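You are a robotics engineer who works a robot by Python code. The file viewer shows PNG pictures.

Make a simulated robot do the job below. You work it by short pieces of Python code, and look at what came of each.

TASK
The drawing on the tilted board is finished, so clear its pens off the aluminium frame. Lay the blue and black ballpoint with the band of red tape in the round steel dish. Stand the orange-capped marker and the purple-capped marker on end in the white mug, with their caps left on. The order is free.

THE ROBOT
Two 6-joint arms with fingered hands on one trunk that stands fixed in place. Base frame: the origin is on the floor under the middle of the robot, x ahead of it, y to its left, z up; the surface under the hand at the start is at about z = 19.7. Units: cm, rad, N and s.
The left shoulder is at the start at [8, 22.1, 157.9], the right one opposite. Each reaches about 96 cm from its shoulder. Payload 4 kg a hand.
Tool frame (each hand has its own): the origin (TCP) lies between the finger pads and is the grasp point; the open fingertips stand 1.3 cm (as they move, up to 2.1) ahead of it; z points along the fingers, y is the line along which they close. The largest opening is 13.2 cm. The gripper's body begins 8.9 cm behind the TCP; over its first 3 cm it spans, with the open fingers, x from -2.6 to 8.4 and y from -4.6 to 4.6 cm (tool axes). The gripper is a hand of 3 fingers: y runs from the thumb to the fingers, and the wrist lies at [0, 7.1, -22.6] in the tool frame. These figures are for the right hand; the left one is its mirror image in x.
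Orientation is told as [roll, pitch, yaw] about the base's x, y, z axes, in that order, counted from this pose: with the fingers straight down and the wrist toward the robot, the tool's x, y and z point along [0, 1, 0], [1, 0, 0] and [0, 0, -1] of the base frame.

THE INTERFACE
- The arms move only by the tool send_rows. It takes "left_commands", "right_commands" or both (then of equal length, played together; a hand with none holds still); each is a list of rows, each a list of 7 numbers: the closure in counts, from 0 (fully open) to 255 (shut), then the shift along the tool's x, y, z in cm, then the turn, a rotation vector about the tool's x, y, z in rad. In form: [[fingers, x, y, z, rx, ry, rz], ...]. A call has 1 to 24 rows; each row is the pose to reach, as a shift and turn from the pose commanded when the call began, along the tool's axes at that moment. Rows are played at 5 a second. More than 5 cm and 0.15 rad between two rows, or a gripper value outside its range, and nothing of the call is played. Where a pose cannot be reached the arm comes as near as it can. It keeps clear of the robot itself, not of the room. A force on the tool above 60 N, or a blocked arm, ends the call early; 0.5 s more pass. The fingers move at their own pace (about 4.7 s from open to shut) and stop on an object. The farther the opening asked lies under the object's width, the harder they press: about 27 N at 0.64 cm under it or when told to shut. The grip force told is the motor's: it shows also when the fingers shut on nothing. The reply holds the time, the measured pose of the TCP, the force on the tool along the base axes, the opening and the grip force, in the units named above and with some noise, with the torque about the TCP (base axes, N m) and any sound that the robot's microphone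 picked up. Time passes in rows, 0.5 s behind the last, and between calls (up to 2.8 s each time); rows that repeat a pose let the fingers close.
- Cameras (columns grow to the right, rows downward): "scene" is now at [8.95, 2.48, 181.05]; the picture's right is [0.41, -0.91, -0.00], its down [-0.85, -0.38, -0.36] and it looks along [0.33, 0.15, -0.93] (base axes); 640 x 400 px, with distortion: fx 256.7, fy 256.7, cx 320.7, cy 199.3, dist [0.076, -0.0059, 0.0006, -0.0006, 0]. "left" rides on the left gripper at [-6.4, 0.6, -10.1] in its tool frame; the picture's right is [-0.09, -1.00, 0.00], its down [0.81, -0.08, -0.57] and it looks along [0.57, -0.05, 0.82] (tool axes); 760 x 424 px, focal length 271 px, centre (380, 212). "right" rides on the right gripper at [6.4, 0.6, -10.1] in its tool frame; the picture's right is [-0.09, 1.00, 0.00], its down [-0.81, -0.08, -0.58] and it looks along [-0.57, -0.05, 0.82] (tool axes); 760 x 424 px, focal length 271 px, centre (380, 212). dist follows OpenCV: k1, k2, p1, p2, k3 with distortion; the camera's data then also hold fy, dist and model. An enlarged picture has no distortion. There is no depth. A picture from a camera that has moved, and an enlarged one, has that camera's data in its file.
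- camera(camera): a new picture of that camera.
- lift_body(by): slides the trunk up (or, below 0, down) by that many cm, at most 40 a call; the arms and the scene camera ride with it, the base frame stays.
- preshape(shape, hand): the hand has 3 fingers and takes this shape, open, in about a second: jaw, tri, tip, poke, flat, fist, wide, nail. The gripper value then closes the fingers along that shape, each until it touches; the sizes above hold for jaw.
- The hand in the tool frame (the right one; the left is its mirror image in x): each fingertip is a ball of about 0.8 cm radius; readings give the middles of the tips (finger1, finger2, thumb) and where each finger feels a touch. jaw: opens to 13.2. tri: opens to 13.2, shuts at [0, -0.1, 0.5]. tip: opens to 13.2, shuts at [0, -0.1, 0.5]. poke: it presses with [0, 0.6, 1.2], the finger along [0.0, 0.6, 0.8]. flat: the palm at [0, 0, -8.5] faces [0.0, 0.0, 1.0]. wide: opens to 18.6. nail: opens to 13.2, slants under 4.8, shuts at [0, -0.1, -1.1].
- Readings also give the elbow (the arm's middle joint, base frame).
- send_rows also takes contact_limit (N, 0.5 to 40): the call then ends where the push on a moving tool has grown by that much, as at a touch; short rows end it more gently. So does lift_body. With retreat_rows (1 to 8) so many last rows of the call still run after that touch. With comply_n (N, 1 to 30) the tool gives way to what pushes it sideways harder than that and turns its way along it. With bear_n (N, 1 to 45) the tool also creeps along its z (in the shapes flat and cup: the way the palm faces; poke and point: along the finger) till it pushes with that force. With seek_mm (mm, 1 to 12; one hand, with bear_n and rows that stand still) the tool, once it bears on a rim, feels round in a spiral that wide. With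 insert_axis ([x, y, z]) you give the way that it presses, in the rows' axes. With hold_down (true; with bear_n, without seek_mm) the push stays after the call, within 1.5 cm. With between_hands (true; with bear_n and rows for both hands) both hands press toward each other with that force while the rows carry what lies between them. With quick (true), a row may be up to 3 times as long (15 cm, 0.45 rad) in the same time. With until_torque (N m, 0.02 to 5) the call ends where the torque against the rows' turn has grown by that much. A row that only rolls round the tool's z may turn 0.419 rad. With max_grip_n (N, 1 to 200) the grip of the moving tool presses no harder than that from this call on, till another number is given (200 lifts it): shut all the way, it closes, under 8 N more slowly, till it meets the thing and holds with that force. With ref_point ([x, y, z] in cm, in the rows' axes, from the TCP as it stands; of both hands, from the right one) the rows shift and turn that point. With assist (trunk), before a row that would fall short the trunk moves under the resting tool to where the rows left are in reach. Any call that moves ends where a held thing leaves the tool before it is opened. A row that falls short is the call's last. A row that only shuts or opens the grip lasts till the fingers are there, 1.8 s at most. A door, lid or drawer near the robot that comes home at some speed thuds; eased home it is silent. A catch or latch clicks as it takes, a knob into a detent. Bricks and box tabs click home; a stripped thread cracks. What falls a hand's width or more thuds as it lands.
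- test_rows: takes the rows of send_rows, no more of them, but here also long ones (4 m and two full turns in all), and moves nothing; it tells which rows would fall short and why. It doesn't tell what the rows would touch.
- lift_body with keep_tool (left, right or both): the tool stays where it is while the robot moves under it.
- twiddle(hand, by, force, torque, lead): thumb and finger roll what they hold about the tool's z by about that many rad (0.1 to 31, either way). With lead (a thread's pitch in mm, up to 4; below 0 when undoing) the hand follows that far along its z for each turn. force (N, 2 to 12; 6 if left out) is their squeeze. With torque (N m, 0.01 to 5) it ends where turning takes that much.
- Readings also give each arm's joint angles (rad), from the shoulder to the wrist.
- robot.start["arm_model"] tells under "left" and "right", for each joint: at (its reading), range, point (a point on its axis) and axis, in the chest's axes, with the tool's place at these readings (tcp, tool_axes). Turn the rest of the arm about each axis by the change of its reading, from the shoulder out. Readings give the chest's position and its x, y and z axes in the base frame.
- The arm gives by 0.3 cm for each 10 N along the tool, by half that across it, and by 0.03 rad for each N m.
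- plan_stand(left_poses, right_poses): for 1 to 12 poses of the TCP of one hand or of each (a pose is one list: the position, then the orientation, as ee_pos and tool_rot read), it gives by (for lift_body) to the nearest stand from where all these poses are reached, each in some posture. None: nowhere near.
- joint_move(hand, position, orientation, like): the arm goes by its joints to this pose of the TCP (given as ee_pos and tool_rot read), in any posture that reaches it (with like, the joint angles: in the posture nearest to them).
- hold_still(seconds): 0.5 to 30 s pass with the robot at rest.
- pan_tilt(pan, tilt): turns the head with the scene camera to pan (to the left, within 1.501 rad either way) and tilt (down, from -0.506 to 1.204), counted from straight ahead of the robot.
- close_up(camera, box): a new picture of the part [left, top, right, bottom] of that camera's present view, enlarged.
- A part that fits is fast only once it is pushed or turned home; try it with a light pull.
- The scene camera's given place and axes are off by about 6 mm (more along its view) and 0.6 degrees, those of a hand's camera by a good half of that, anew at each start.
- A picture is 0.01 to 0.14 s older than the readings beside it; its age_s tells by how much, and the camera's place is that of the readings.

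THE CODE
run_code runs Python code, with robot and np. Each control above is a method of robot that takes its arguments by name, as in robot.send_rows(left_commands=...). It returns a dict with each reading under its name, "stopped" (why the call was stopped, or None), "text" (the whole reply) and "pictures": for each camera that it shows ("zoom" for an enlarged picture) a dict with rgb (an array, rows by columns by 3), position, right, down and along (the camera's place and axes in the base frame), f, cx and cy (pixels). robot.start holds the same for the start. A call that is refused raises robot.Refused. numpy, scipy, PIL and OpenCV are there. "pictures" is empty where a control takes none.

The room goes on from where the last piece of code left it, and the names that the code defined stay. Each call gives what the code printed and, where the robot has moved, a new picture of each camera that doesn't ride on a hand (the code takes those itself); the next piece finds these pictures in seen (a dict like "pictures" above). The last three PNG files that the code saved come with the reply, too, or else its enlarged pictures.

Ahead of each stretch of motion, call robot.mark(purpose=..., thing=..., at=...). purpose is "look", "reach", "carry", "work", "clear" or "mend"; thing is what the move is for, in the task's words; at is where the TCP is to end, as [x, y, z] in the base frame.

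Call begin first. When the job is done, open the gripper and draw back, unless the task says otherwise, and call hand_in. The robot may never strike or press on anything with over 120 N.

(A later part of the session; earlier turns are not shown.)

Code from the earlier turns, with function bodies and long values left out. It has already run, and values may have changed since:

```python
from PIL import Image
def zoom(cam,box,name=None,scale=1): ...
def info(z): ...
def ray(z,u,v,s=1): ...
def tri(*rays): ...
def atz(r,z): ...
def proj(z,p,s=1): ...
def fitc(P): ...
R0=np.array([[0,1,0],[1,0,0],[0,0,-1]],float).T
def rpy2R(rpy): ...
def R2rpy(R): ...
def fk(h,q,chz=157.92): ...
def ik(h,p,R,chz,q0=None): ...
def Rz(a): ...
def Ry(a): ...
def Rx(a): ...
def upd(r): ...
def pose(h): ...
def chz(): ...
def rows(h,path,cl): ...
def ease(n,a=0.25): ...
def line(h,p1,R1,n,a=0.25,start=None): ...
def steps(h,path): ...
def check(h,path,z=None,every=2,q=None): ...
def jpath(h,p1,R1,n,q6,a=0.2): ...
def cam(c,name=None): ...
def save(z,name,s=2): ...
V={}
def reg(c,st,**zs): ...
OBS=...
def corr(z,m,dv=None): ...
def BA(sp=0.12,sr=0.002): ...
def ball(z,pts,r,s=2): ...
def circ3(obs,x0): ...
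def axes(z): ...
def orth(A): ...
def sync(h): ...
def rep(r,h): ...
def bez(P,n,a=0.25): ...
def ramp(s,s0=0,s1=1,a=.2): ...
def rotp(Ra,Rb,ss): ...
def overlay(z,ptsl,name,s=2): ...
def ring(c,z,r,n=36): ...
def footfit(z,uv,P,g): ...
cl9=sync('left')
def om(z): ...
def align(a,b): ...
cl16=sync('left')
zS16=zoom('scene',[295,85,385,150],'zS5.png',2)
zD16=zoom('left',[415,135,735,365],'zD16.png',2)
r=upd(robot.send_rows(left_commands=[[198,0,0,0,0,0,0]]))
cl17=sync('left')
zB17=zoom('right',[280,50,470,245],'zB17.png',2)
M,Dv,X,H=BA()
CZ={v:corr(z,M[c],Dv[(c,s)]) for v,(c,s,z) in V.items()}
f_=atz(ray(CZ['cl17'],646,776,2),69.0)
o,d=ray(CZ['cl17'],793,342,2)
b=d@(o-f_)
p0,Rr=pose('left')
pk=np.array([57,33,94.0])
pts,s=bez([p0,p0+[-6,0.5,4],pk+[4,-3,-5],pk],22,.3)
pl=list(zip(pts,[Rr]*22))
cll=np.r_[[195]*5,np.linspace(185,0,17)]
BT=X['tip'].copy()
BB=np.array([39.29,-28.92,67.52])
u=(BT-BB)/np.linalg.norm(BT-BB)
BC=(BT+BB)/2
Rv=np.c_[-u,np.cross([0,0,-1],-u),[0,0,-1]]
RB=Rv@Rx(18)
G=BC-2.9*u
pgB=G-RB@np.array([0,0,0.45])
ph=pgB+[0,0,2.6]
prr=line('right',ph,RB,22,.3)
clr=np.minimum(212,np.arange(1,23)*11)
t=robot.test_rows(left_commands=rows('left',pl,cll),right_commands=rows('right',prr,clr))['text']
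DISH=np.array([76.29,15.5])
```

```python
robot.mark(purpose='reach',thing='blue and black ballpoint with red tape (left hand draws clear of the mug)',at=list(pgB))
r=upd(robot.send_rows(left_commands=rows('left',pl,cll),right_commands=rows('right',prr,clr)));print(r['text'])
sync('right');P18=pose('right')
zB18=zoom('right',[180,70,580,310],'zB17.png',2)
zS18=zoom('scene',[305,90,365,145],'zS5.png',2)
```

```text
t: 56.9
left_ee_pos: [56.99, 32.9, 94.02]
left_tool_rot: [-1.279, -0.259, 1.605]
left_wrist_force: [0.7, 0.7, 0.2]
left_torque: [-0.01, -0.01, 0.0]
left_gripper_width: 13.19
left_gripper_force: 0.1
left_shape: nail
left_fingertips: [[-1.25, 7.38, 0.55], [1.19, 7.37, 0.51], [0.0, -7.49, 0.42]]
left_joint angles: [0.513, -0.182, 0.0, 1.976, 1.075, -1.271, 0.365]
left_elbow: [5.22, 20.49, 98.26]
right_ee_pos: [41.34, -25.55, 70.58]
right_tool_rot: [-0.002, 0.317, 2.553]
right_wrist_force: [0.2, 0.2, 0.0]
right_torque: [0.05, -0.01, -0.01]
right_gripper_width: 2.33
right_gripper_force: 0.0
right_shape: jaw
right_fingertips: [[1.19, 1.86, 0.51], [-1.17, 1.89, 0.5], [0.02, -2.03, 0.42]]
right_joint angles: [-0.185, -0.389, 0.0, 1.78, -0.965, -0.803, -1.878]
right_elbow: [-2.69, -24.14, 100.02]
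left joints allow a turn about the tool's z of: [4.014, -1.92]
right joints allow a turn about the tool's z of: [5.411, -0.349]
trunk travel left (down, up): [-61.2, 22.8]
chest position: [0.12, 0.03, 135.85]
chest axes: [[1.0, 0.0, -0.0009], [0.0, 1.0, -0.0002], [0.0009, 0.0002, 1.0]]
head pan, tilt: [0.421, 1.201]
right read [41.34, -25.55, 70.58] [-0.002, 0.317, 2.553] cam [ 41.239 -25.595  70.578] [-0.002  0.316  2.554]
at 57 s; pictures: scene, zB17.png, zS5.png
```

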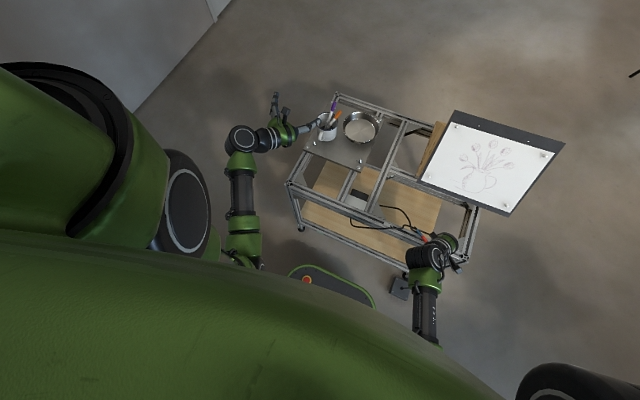

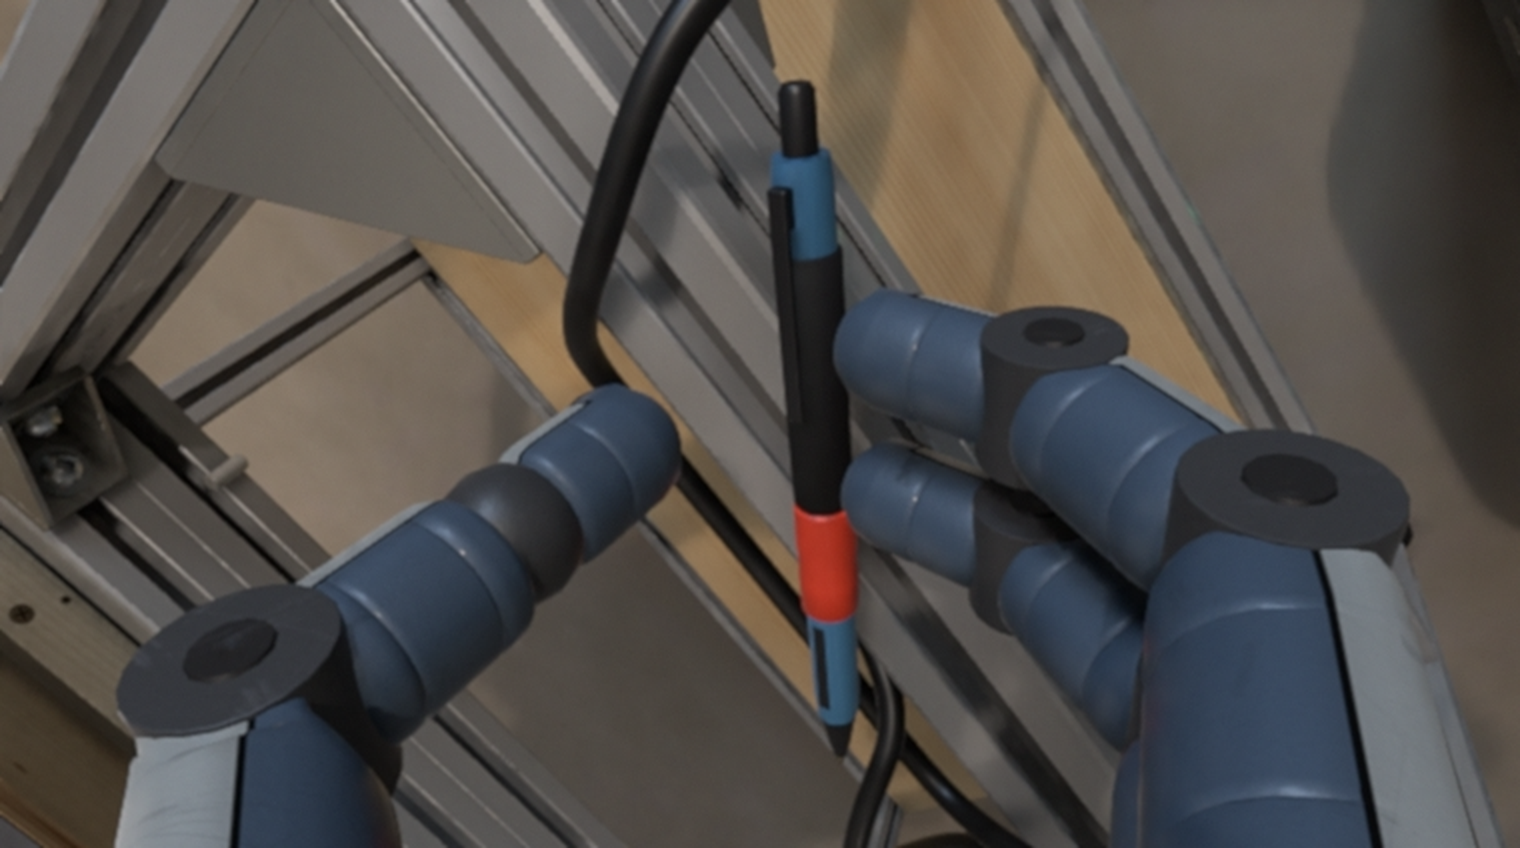

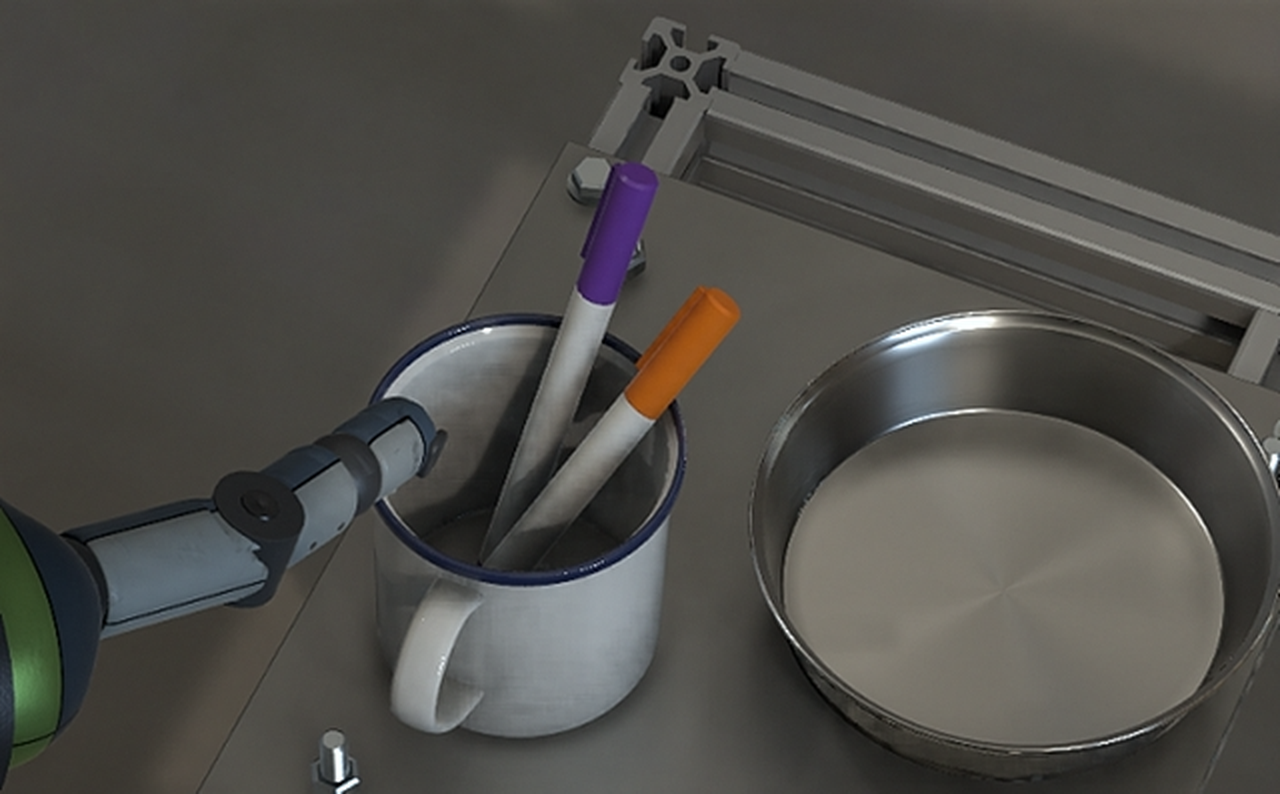

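```python
z=corr(zB18,M['right'])
for pts,t in (([(875,292),(848,313),(834,350),(842,382),(862,400)],[1.2,1.88,.5]),([(880,446),(852,464),(841,495),(848,522)],[-1.2,1.88,.5]),([(615,384),(650,397),(673,420),(681,450),(674,480)],[0,-2.0,.42])):
    T=P18[0]+P18[1]@np.array(t)
    print(t,[round(float(np.linalg.norm(np.cross(T-z['position'],ray(z,*uv,2)[1]))),2) for uv in pts])
print(proj(z,BB,2),proj(z,X['tip'],2),proj(z,X['RG'],2),proj(z,BC,2))
print('btn',tri(ray(z,797,85,2),ray(CZ['zB17'],716,39,2),ray(CZ['zR3'],643,817,2)))
print('RG',tri(ray(z,543,252,2),ray(CZ['zB17'],411,276,2)),X['RG'])
print([atz(ray(z,*uv,2),67.52) for uv in [(797,85),(822,511),(841,762)]],BB,BC,BT)
```

```text
[1.2, 1.88, 0.5] [0.76, 0.79, 0.84, 0.86, 0.83]
[-1.2, 1.88, 0.5] [0.8, 0.85, 0.85, 0.83]
[0, -2.0, 0.42] [0.92, 0.86, 0.87, 0.86, 0.86]
[791.465  94.646] [838.69  767.158] [537.649 259.583] [821.118 507.931]
btn (array([ 39.251, -28.961,  67.434]), [0.06, 0.08, 0.04])
RG (array([ 45.136, -29.414,  66.41 ]), [0.03, 0.03]) [ 44.944 -29.398  66.904]
[array([ 39.151, -28.973,  67.52 ]), array([ 43.12 , -23.104,  67.52 ]), array([ 46.815, -17.469,  67.52 ])] [ 39.29 -28.92  67.52] [ 43.093 -23.165  67.52 ] [ 46.897 -17.41   67.52 ]
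at 57 s; pictures: none, as the robot has not moved
```

```python
RB=Rv@Rx(22)
G=np.array([43.04,-23.17,67.5])-3.2*u;pgB=G-RB@np.array([0,0,0.45]);print(pgB)
p0,Rr=pose('right')
ss=[.12,.3,.48,.64,.76,.85,.92,.97,1.02]
path=[(np.r_[p0[:2]+(pgB-p0)[:2]*min(1,2*s),p0[2]+(pgB[2]-p0[2])*s],R) for s,R in zip(ss,rotp(Rr,RB,np.minimum(1,2*np.array(ss))))]
robot.mark(purpose='reach',thing='blue and black ballpoint with red tape',at=list(pgB))
r=upd(robot.send_rows(right_commands=rows('right',path,212),contact_limit=2.5));rep(r,'right')
sync('right');P19=pose('right')
zB19=zoom('right',[180,70,580,310],'zB17.png',2)
zS19=zoom('scene',[405,215,465,260],'zS5.png',2)
```

```text
[ 41.135 -25.747  67.917]
stopped: None
t: 59.2
right_ee_pos: [41.37, -25.8, 67.76]
right_tool_rot: [0.004, 0.38, 2.562]
right_wrist_force: [0.8, 0.1, -0.8]
right_torque: [-0.02, -0.01, -0.04]
right_gripper_width: 2.31
right_gripper_force: 0.0
right_shape: jaw
right_fingertips: [[1.19, 1.86, 0.51], [-1.17, 1.89, 0.5], [0.02, -2.03, 0.42]]
right_joint angles: [-0.213, -0.379, 0.0, 1.66, -1.155, -0.757, -1.669]
right_elbow: [-2.21, -24.47, 99.6]
right joints allow a turn about the tool's z of: [5.236, -0.349]
right read [41.37, -25.8, 67.76] [0.004, 0.38, 2.562] cam [ 41.391 -25.746  67.824] [0.003 0.38  2.562]
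at 59 s; pictures: scene, zB17.png, zS5.png
```

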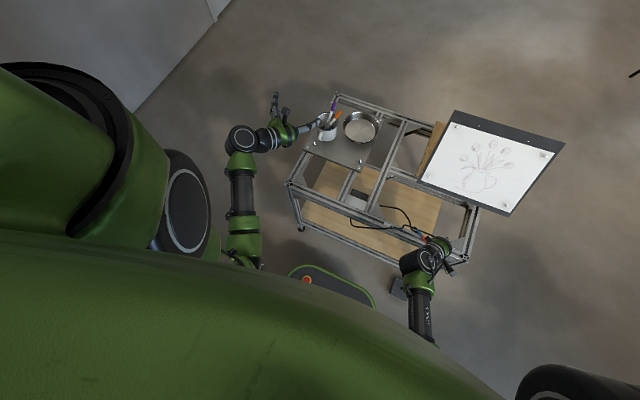

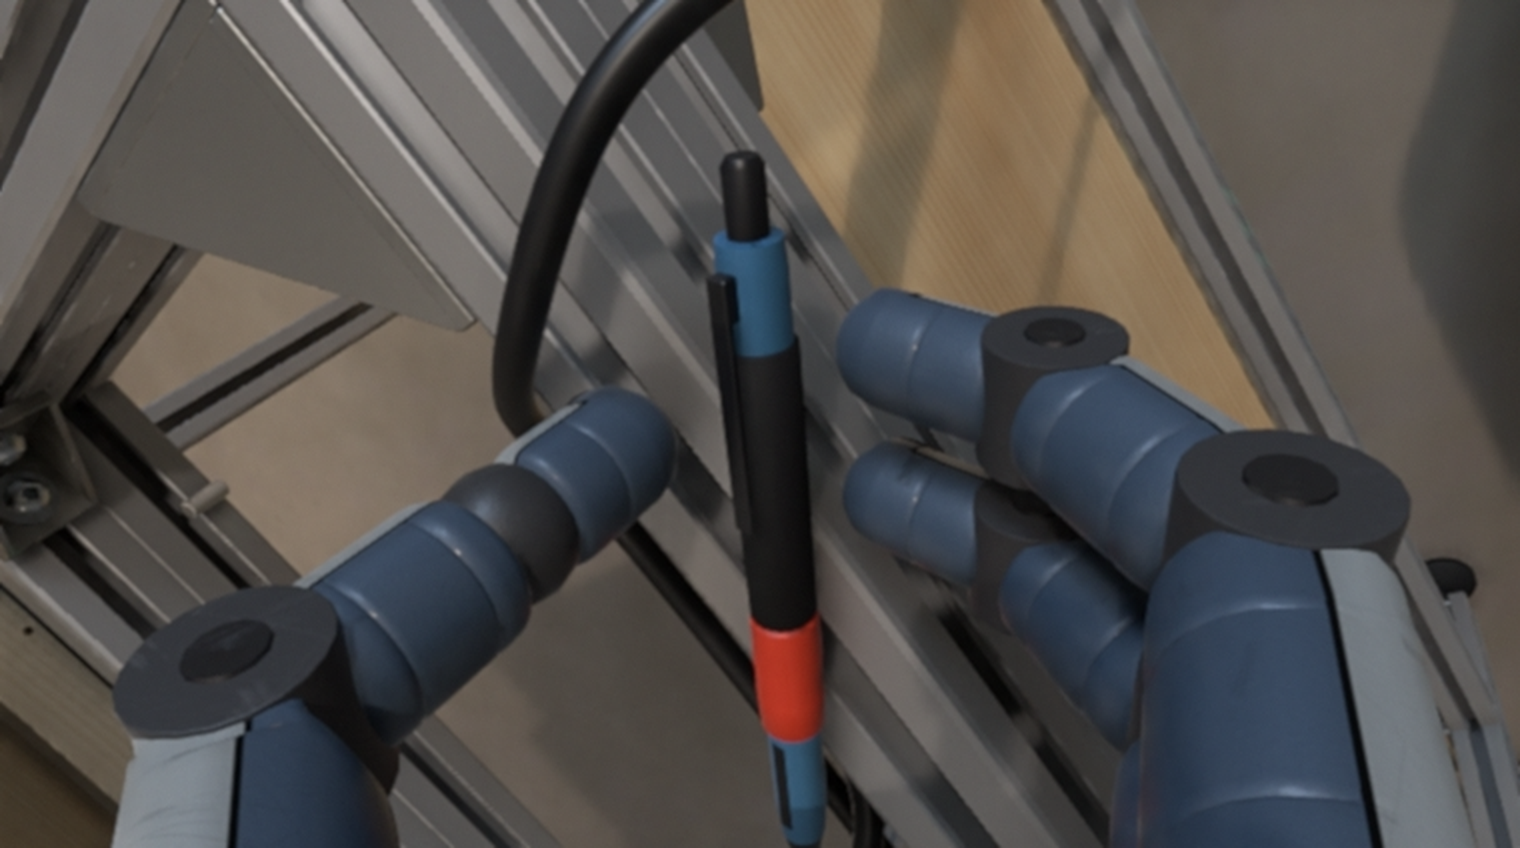

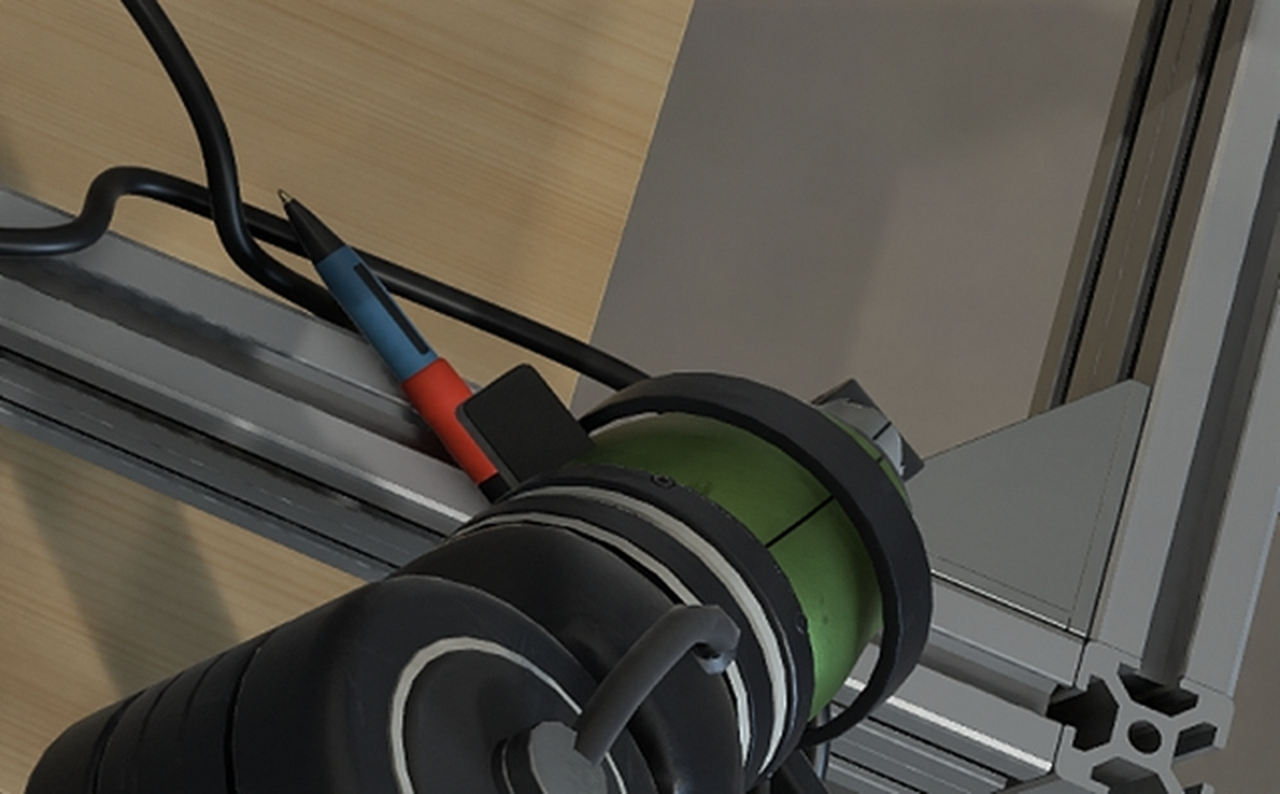

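```python
z=corr(zB19,M['right'])
b=tri(ray(z,742,162,2),ray(CZ['zB17'],716,39,2),ray(CZ['zR3'],643,817,2));print(b,P19[1].T@(b[0]-P19[0]))
print(P19[1].T@(atz(ray(z,785,622,2),67.48)-P19[0]))
p0,Rr=pose('right')
d=0.2*Rv[:,1]+[0,0,0.1]
r=upd(robot.send_rows(right_commands=rows('right',[(p0+d,Rr)]*6,[212]+[255]*5),max_grip_n=7));rep(r,'right')
sync('right');P20=pose('right')
zB20=zoom('right',[180,70,580,340],'zB17.png',2)
zS19=zoom('scene',[405,215,465,260],'zS5.png',2)
```

```text
(array([ 39.31 , -28.926,  67.576]), [0.03, 0.01, 0.04]) [3.8   0.093 0.241]
[-3.289  0.053  0.339]
stopped: None
t: 61.2
right_ee_pos: [41.18, -25.61, 67.93]
right_tool_rot: [0.004, 0.38, 2.562]
right_wrist_force: [-0.3, -0.3, -0.4]
right_mean force: [-0.18, 0.22, -0.06]
right_torque: [0.02, 0.02, -0.01]
right_gripper_width: 0.73
right_gripper_force: 7.3
right_shape: jaw
right_fingertips: [[1.19, 1.0, 0.51], [-1.14, 0.94, 0.46], [-0.06, -1.33, 0.39]]
right_touch: [[1.14, 0.38, 0.48], [-1.2, 0.33, 0.5], [-0.04, -0.6, 0.35]]
right_joint angles: [-0.22, -0.384, 0.0, 1.665, -1.155, -0.764, -1.667]
right_elbow: [-2.67, -24.58, 99.85]
right joints allow a turn about the tool's z of: [5.236, -0.349]
right read [41.18, -25.61, 67.93] [0.004, 0.38, 2.562] cam [ 41.214 -25.639  67.859] [0.002 0.38  2.562]
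at 61 s; pictures: scene, zB17.png, zS5.png
```

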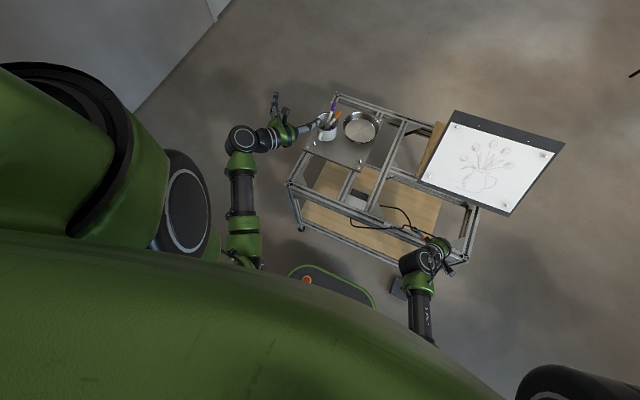

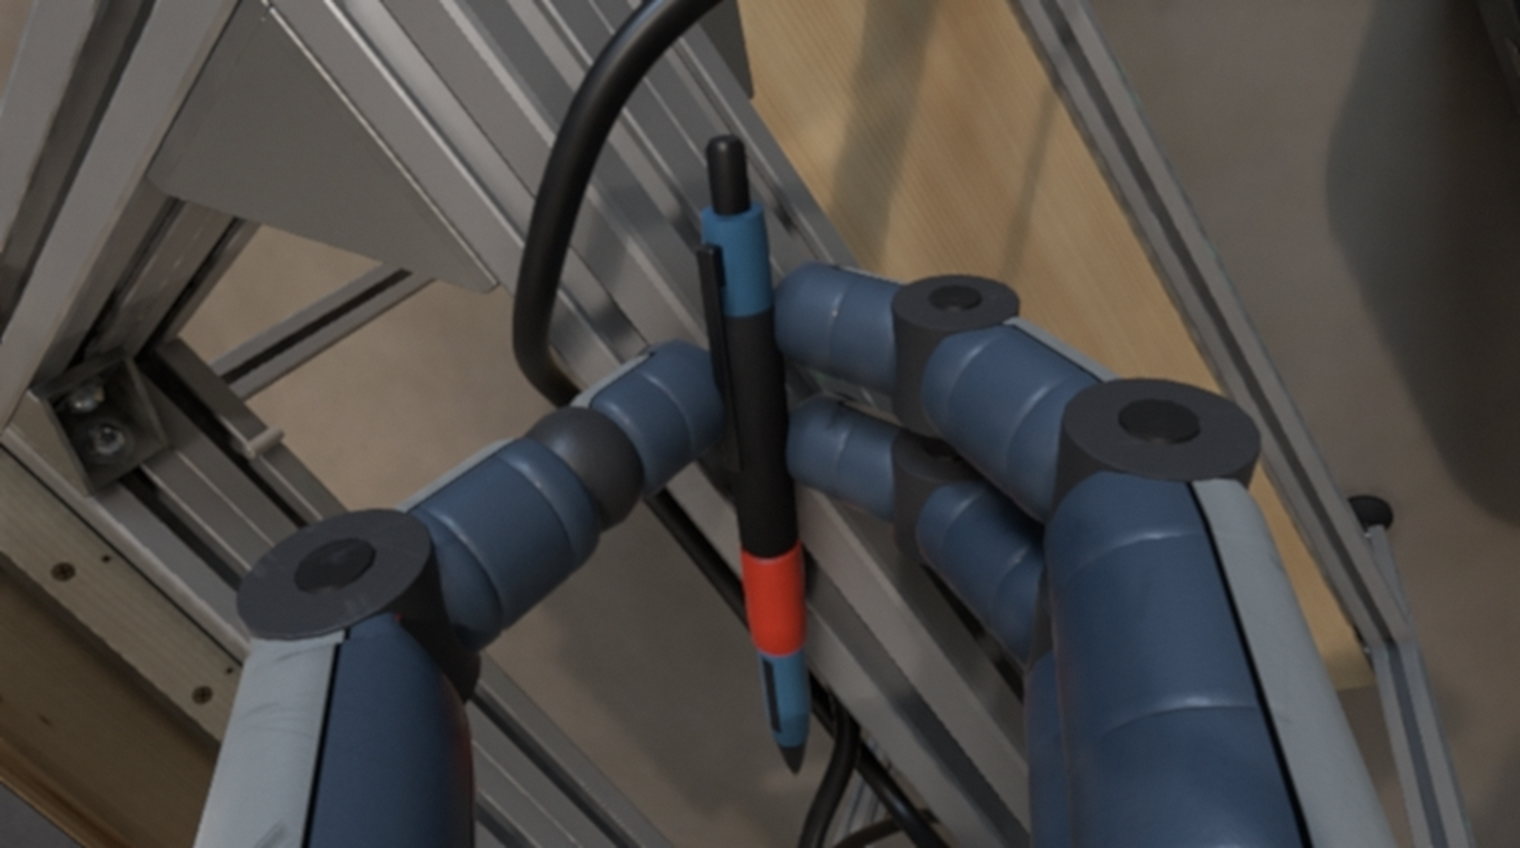

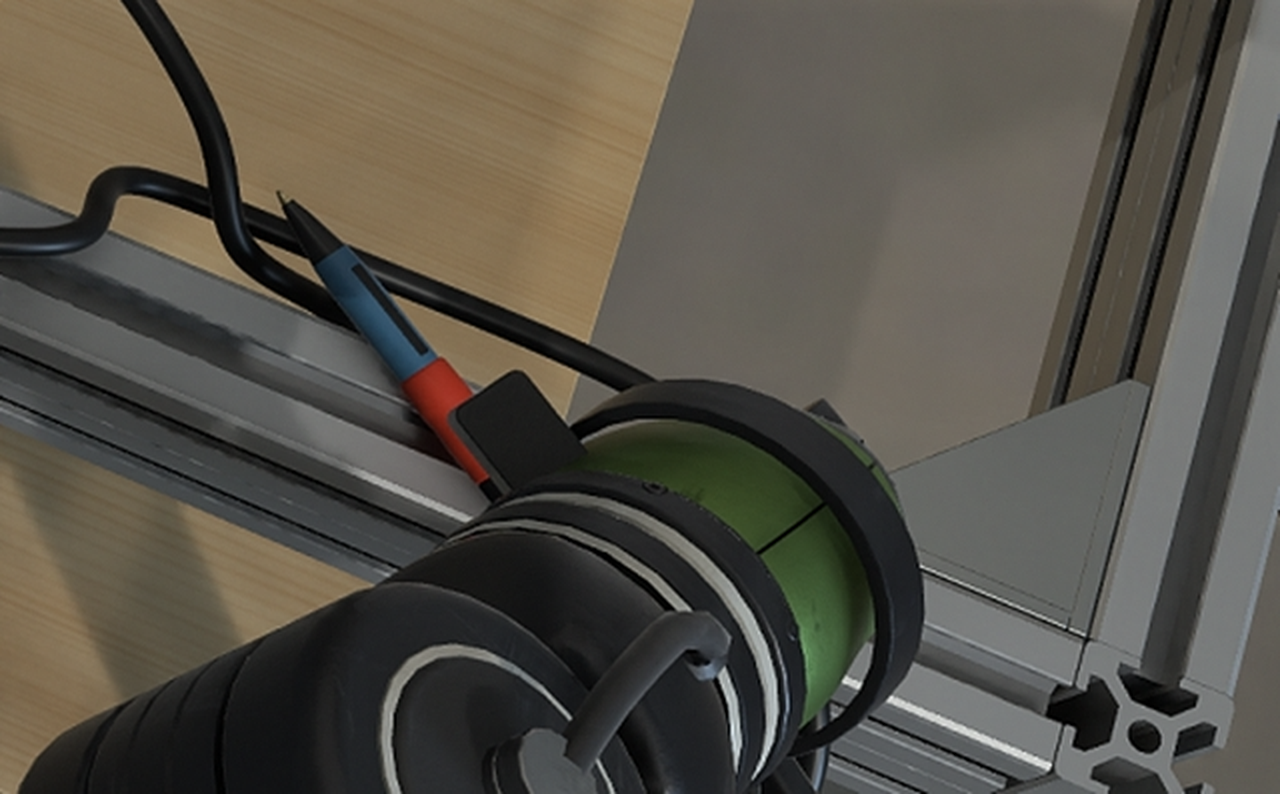

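```python
p0,Rr=pose('right')
btnT=Rr.T@(np.array([39.3,-28.92,67.52])-p0);tipT=Rr.T@(BT-p0);print(btnT,tipT)
RD=Rz(198)@R0@Ry(11)@Rx(22)
hd=RD[:2,0]/np.linalg.norm(RD[:2,0])
pD=np.r_[DISH-6.3*hd,69.95]-RD@tipT;print(pD,pD+RD@btnT)
print(ik('right',pD,RD,120.8,[-.5,.8,0,.6,0,-.7,-2.7]))
pm=pD+[0,0,19]+np.r_[0.3*hd,0]
pts,s=bez([p0,p0+[0,0,17],pm+[-20,-17,-2],pm],24,.3)
path=list(zip(pts,rotp(Rr,RD,ramp(np.arange(1,25)/24,0.15,1,.3))))
print(steps('right',path))
check('right',path,every=2)
t=robot.test_rows(right_commands=rows('right',path,255))['text'];print(t)
```

```text
[ 3.793 -0.054  0.395] [-9.997 -0.109  0.386]
[77.123 12.14  72.169] [78.483  8.597 72.554]
(array([-0.55 ,  0.791,  0.   ,  0.684, -0.659, -0.499, -2.602]), np.float64(6.009264512519594e-11))
(np.float64(3.6818575808067924), 0.06394348723041912)
0 [ 41.216 -25.637  68.115] [-0.222 -0.384  0.     1.671 -1.151 -0.767 -1.672] 0.0 elbow [ -2. -24. 100.]
2 [ 41.317 -25.508  70.152] [-0.227 -0.4    0.     1.745 -1.099 -0.796 -1.743] 0.0 elbow [ -3. -25. 100.]
4 [ 42.053 -24.585  74.054] [-0.257 -0.407  0.     1.867 -1.015 -0.871 -1.866] 0.0 elbow [ -3. -25. 100.]
6 [ 44.381 -21.744  78.921] [-0.331 -0.357  0.     1.973 -0.935 -0.982 -2.015] 0.0 elbow [ -1. -25.  99.]
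8 [ 48.332 -17.101  82.99 ] [-0.417 -0.235  0.     1.992 -0.878 -1.071 -2.157] 0.0 elbow [  3. -24.  99.]
10 [ 52.866 -11.99   85.719] [-0.476 -0.089  0.     1.932 -0.822 -1.086 -2.293] 0.0 elbow [  8. -22.  98.]
12 [57.702 -6.775 87.617] [-0.514  0.067  0.     1.814 -0.763 -1.06  -2.408] 0.0 elbow [ 14. -19.  99.]
14 [62.744 -1.586 88.982] [-0.536  0.228  0.     1.648 -0.702 -0.998 -2.507] 0.0 elbow [ 19. -16. 100.]
16 [67.952  3.506 89.986] [-0.548  0.399  0.     1.43  -0.641 -0.903 -2.595] 0.0 elbow [ 23. -13. 103.]
18 [72.427  7.655 90.63 ] [-0.549  0.556  0.     1.198 -0.578 -0.786 -2.68 ] 0.0 elbow [ 28. -10. 106.]
20 [75.476 10.359 90.988] [-0.547  0.678  0.     0.998 -0.54  -0.685 -2.735] 0.0 elbow [ 31.  -8. 109.]
22 [77.022 11.689 91.15 ] [-0.545  0.751  0.     0.873 -0.526 -0.623 -2.756] 0.0 elbow [ 32.  -7. 111.]
23 [77.216 11.855 91.169] [-0.545  0.761  0.     0.856 -0.525 -0.615 -2.758] 0.0 elbow [ 32.  -7. 111.]
every row is in reach
right fingertips at the last pose, as now bent (base frame): [[76.9, 10.3, 90.7], [76.2, 12.5, 90.2], [78.5, 12.2, 91.4]]
at 61 s; pictures: scene
```

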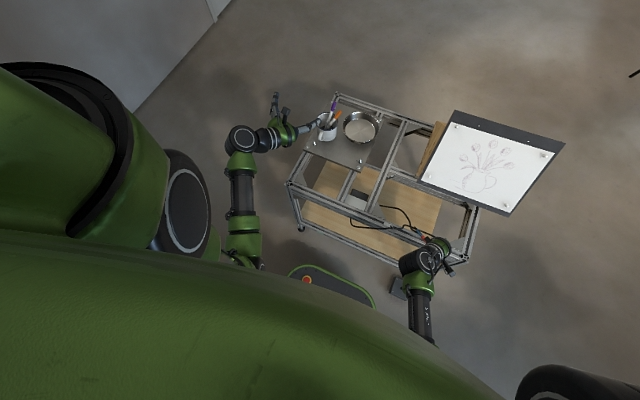

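```python
robot.mark(purpose='carry',thing='blue and black ballpoint with red tape',at=list(pm))
r=upd(robot.send_rows(right_commands=rows('right',path,255)));rep(r,'right')
cr21=sync('right');P21=pose('right');Image.fromarray(cr21['rgb']).save('right.png')
zB21=zoom('right',[180,50,580,320],None,2)
def dishpts(P): return ring(DISH,72.55,7.5)+ring(DISH,69.65,6.3)+[P[0]+P[1]@tipT,P[0]+P[1]@btnT,np.r_[DISH,69.6]]
overlay(corr(zB21,M['right']),dishpts(P21),'o1.png')
zS21=zoom('scene',[305,75,415,150],None,2)
overlay(corr(zS21,M['scene']),dishpts(P21),'o2.png')
```

```text
stopped: None
t: 67.3
right_ee_pos: [77.21, 11.8, 91.28]
right_tool_rot: [0.21, 0.374, -2.751]
right_wrist_force: [-0.2, 0.0, 0.1]
right_torque: [-0.02, 0.0, 0.03]
right_gripper_width: 0.72
right_gripper_force: 6.3
right_shape: jaw
right_fingertips: [[1.19, 1.0, 0.51], [-1.14, 0.94, 0.46], [-0.06, -1.33, 0.39]]
right_touch: [[1.15, 0.38, 0.51], [-1.09, 0.42, 0.38], [0.03, -0.74, 0.34]]
right_joint angles: [-0.545, 0.752, 0.0, 0.881, -0.517, -0.63, -2.773]
right_elbow: [32.42, -7.31, 111.04]
right joints allow a turn about the tool's z of: [0.873, 0.0]
right read [77.21, 11.8, 91.28] [0.21, 0.374, -2.751] cam [77.274 11.729 91.353] [ 0.21   0.374 -2.75 ]
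at 67 s; pictures: scene, right.png, o1.png, o2.png
```

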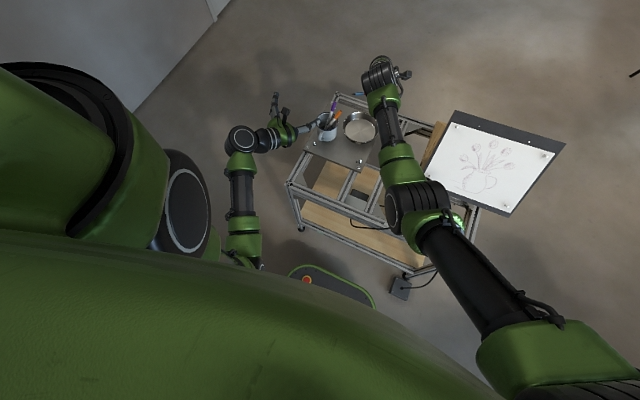

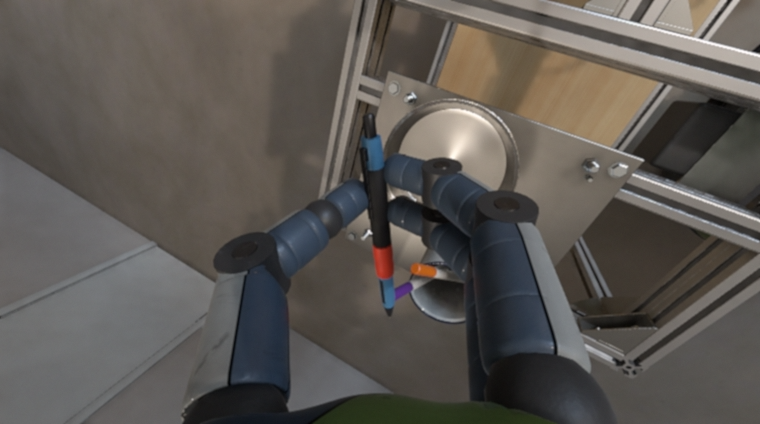

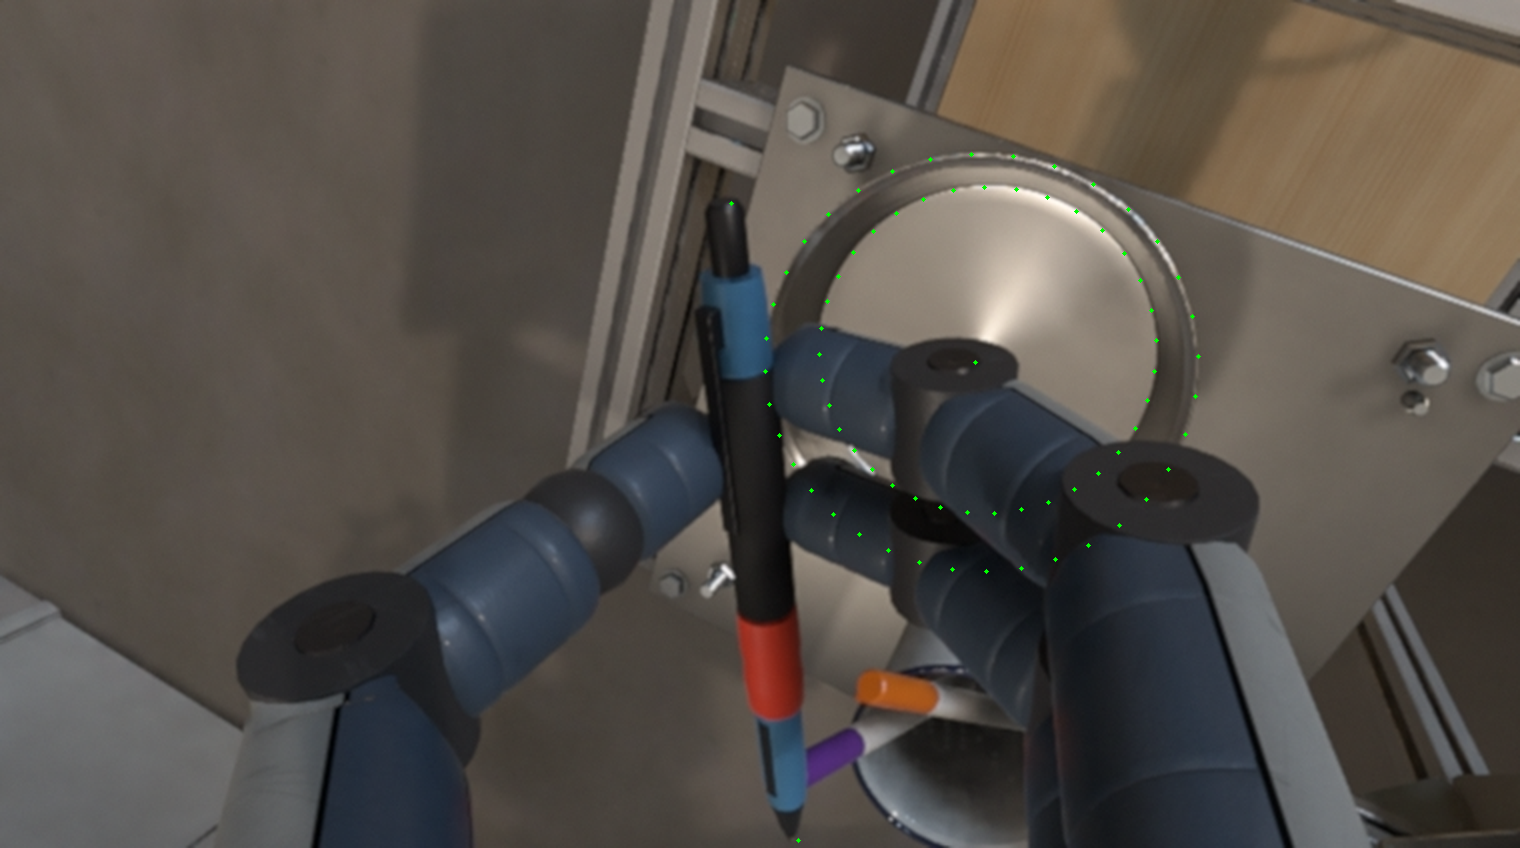

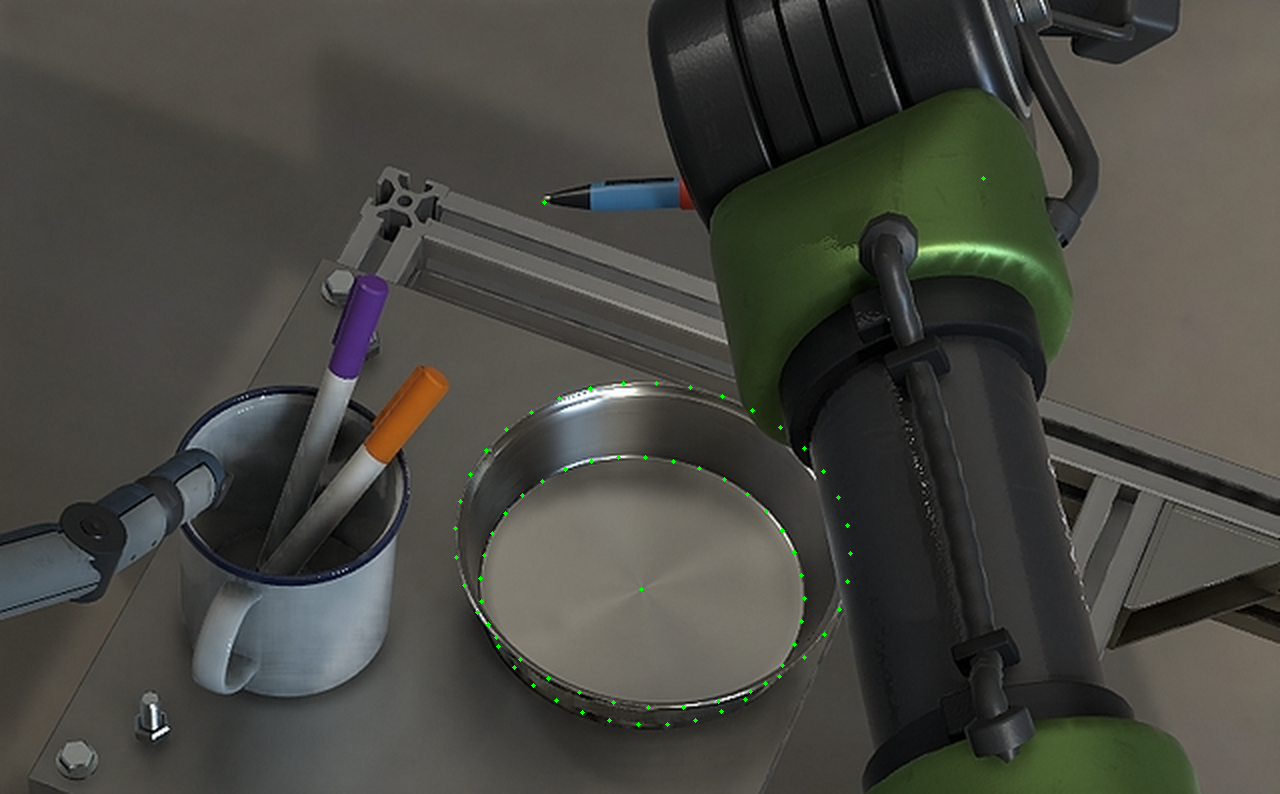

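```python
robot.mark(purpose='carry',thing='blue and black ballpoint with red tape',at=list(pm-[0,0,15]))
r=upd(robot.lift_body(by=-15));print(r['text'])
cr22=sync('right');P22=pose('right')
overlay(corr(cr22,M['right']),dishpts(P22),'o1.png')
zL22=zoom('left',[330,30,730,250],None,2)
overlay(corr(zL22,M['left']),dishpts(P22),'o2.png')
```

```text
t: 69.8
left_ee_pos: [57.01, 33.05, 79.17]
left_tool_rot: [-1.279, -0.259, 1.605]
left_wrist_force: [0.0, -0.1, -0.5]
left_torque: [0.0, -0.01, 0.0]
left_gripper_width: 13.19
left_gripper_force: 0.0
left_shape: nail
left_fingertips: [[-1.25, 7.38, 0.55], [1.19, 7.37, 0.51], [0.0, -7.49, 0.42]]
left_joint angles: [0.517, -0.183, 0.0, 1.981, 1.077, -1.274, 0.365]
left_elbow: [5.45, 20.71, 83.2]
right_ee_pos: [77.17, 11.77, 76.4]
right_tool_rot: [0.21, 0.374, -2.751]
right_wrist_force: [-0.2, 0.1, -0.5]
right_torque: [-0.01, -0.02, 0.04]
right_gripper_width: 0.72
right_gripper_force: 7.2
right_shape: jaw
right_fingertips: [[1.19, 1.0, 0.51], [-1.14, 0.94, 0.46], [-0.06, -1.33, 0.39]]
right_touch: [[1.16, 0.38, 0.47], [-1.09, 0.37, 0.4], [0.0, -0.72, 0.45]]
right_joint angles: [-0.545, 0.75, 0.0, 0.885, -0.515, -0.632, -2.773]
right_elbow: [31.94, -7.71, 96.37]
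trunk travel left (down, up): [-46.2, 37.8]
chest position: [0.3, 0.21, 120.93]
chest axes: [[1.0, 0.0, -0.0022], [0.0, 1.0, -0.0011], [0.0022, 0.0011, 1.0]]
head pan, tilt: [0.421, 1.201]
right read [77.17, 11.77, 76.4] [0.21, 0.374, -2.751] cam [77.193 11.858 76.355] [ 0.209  0.374 -2.748]
at 70 s; pictures: scene, o1.png, o2.png
```

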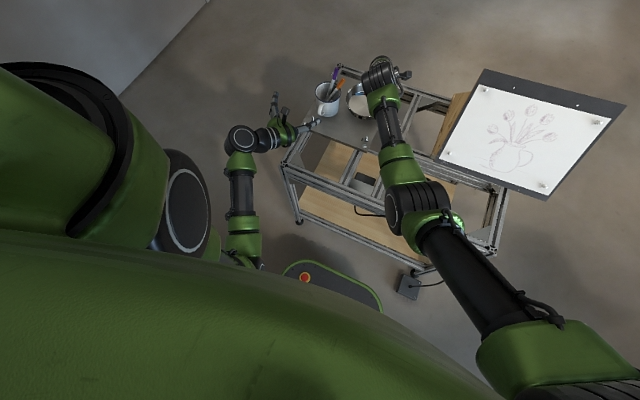

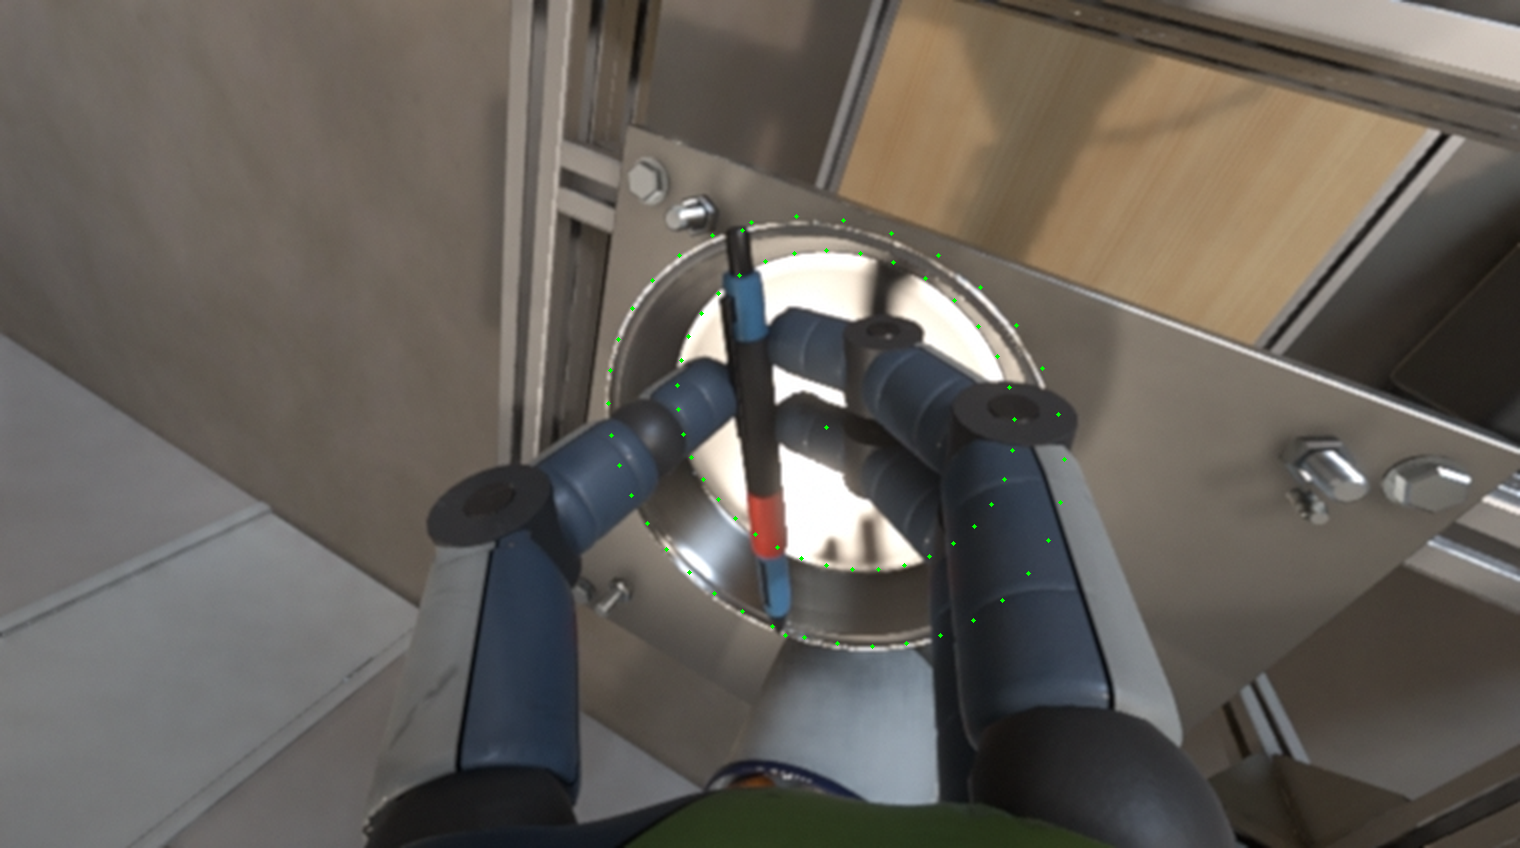

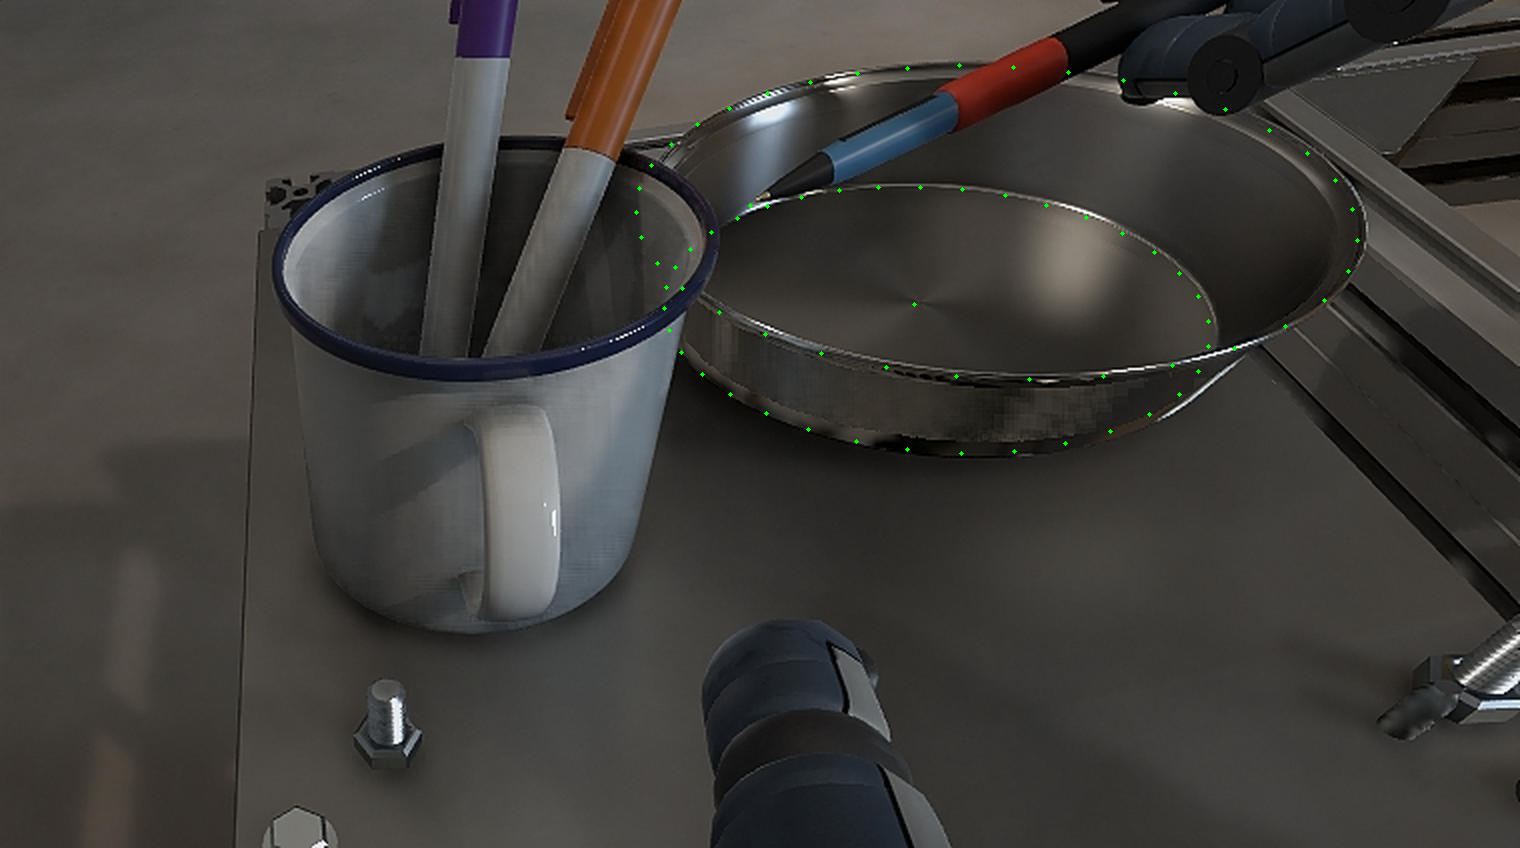

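```python
RD=Rz(198)@R0@Ry(12)@Rx(17)
hd=RD[:2,0]/np.linalg.norm(RD[:2,0]);tipT=np.array([-9.98,-0.2,0.36]);btnT=np.array([3.8,-.12,.39])
pD=np.r_[DISH-6.33*hd,69.92]-RD@tipT;print(pD,pD+RD@btnT)
path=line('right',pD,RD,14,.35)
t=robot.test_rows(right_commands=rows('right',path,255))['text'];print(t);check('right',path,every=20)
if t.startswith('every'):
    robot.mark(purpose='carry',thing='blue and black ballpoint with red tape',at=list(pD))
    r=upd(robot.send_rows(right_commands=rows('right',path,255),contact_limit=1.5));rep(r,'right')
    cr23=sync('right');P23=pose('right');print(P23[0]+P23[1]@tipT,P23[0]+P23[1]@btnT)
    zB23=zoom('right',[180,70,580,340],'o1.png',2)
    zL23=zoom('left',[490,20,710,160],'o2.png',2)
```

```text
[77.05  12.201 72.275] [78.438  8.67  72.734]
every row is in reach
right fingertips at the last pose, as now bent (base frame): [[76.7, 10.7, 71.8], [76.0, 12.9, 71.3], [78.4, 12.6, 72.3]]
0 [77.192 11.862 76.309] [-0.546  0.762  0.     0.856 -0.523 -0.619 -2.764] 0.0 elbow [33. -7. 96.]
13 [77.05  12.201 72.275] [-0.554  0.887  0.     0.535 -0.646 -0.539 -2.609] 0.0 elbow [ 35.  -6. 100.]
stopped: stopped in row 14 (right hand): the force on the tool changed by as much as was asked; the commanded pose now lies on the row's line, as far along as the tool got
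t: 73.0
right_ee_pos: [77.1, 12.19, 72.62]
right_tool_rot: [0.219, 0.3, -2.764]
right_wrist_force: [0.2, -1.7, 0.3]
right_torque: [0.02, -0.03, -0.02]
right_gripper_width: 0.72
right_gripper_force: 7.1
right_shape: jaw
right_fingertips: [[1.19, 1.0, 0.51], [-1.14, 0.94, 0.46], [-0.06, -1.33, 0.39]]
right_touch: [[1.13, 0.39, 0.51], [-1.05, 0.44, 0.36], [-0.04, -0.66, 0.38]]
right_joint angles: [-0.553, 0.852, 0.0, 0.614, -0.618, -0.565, -2.646]
right_elbow: [34.29, -5.81, 99.14]
right joints allow a turn about the tool's z of: [0.349, -0.175]
stopped in row 14 (right hand): the force on the tool changed by as much as was asked; the commanded pose now lies on the row's line, as far along as the tool got
right read [77.1, 12.19, 72.62] [0.219, 0.3, -2.764] cam [76.914 12.175 72.615] [ 0.217  0.301 -2.763]
[74.207 21.504 70.29 ] [78.302  8.643 73.066]
at 73 s; pictures: scene, o1.png, o2.png
```

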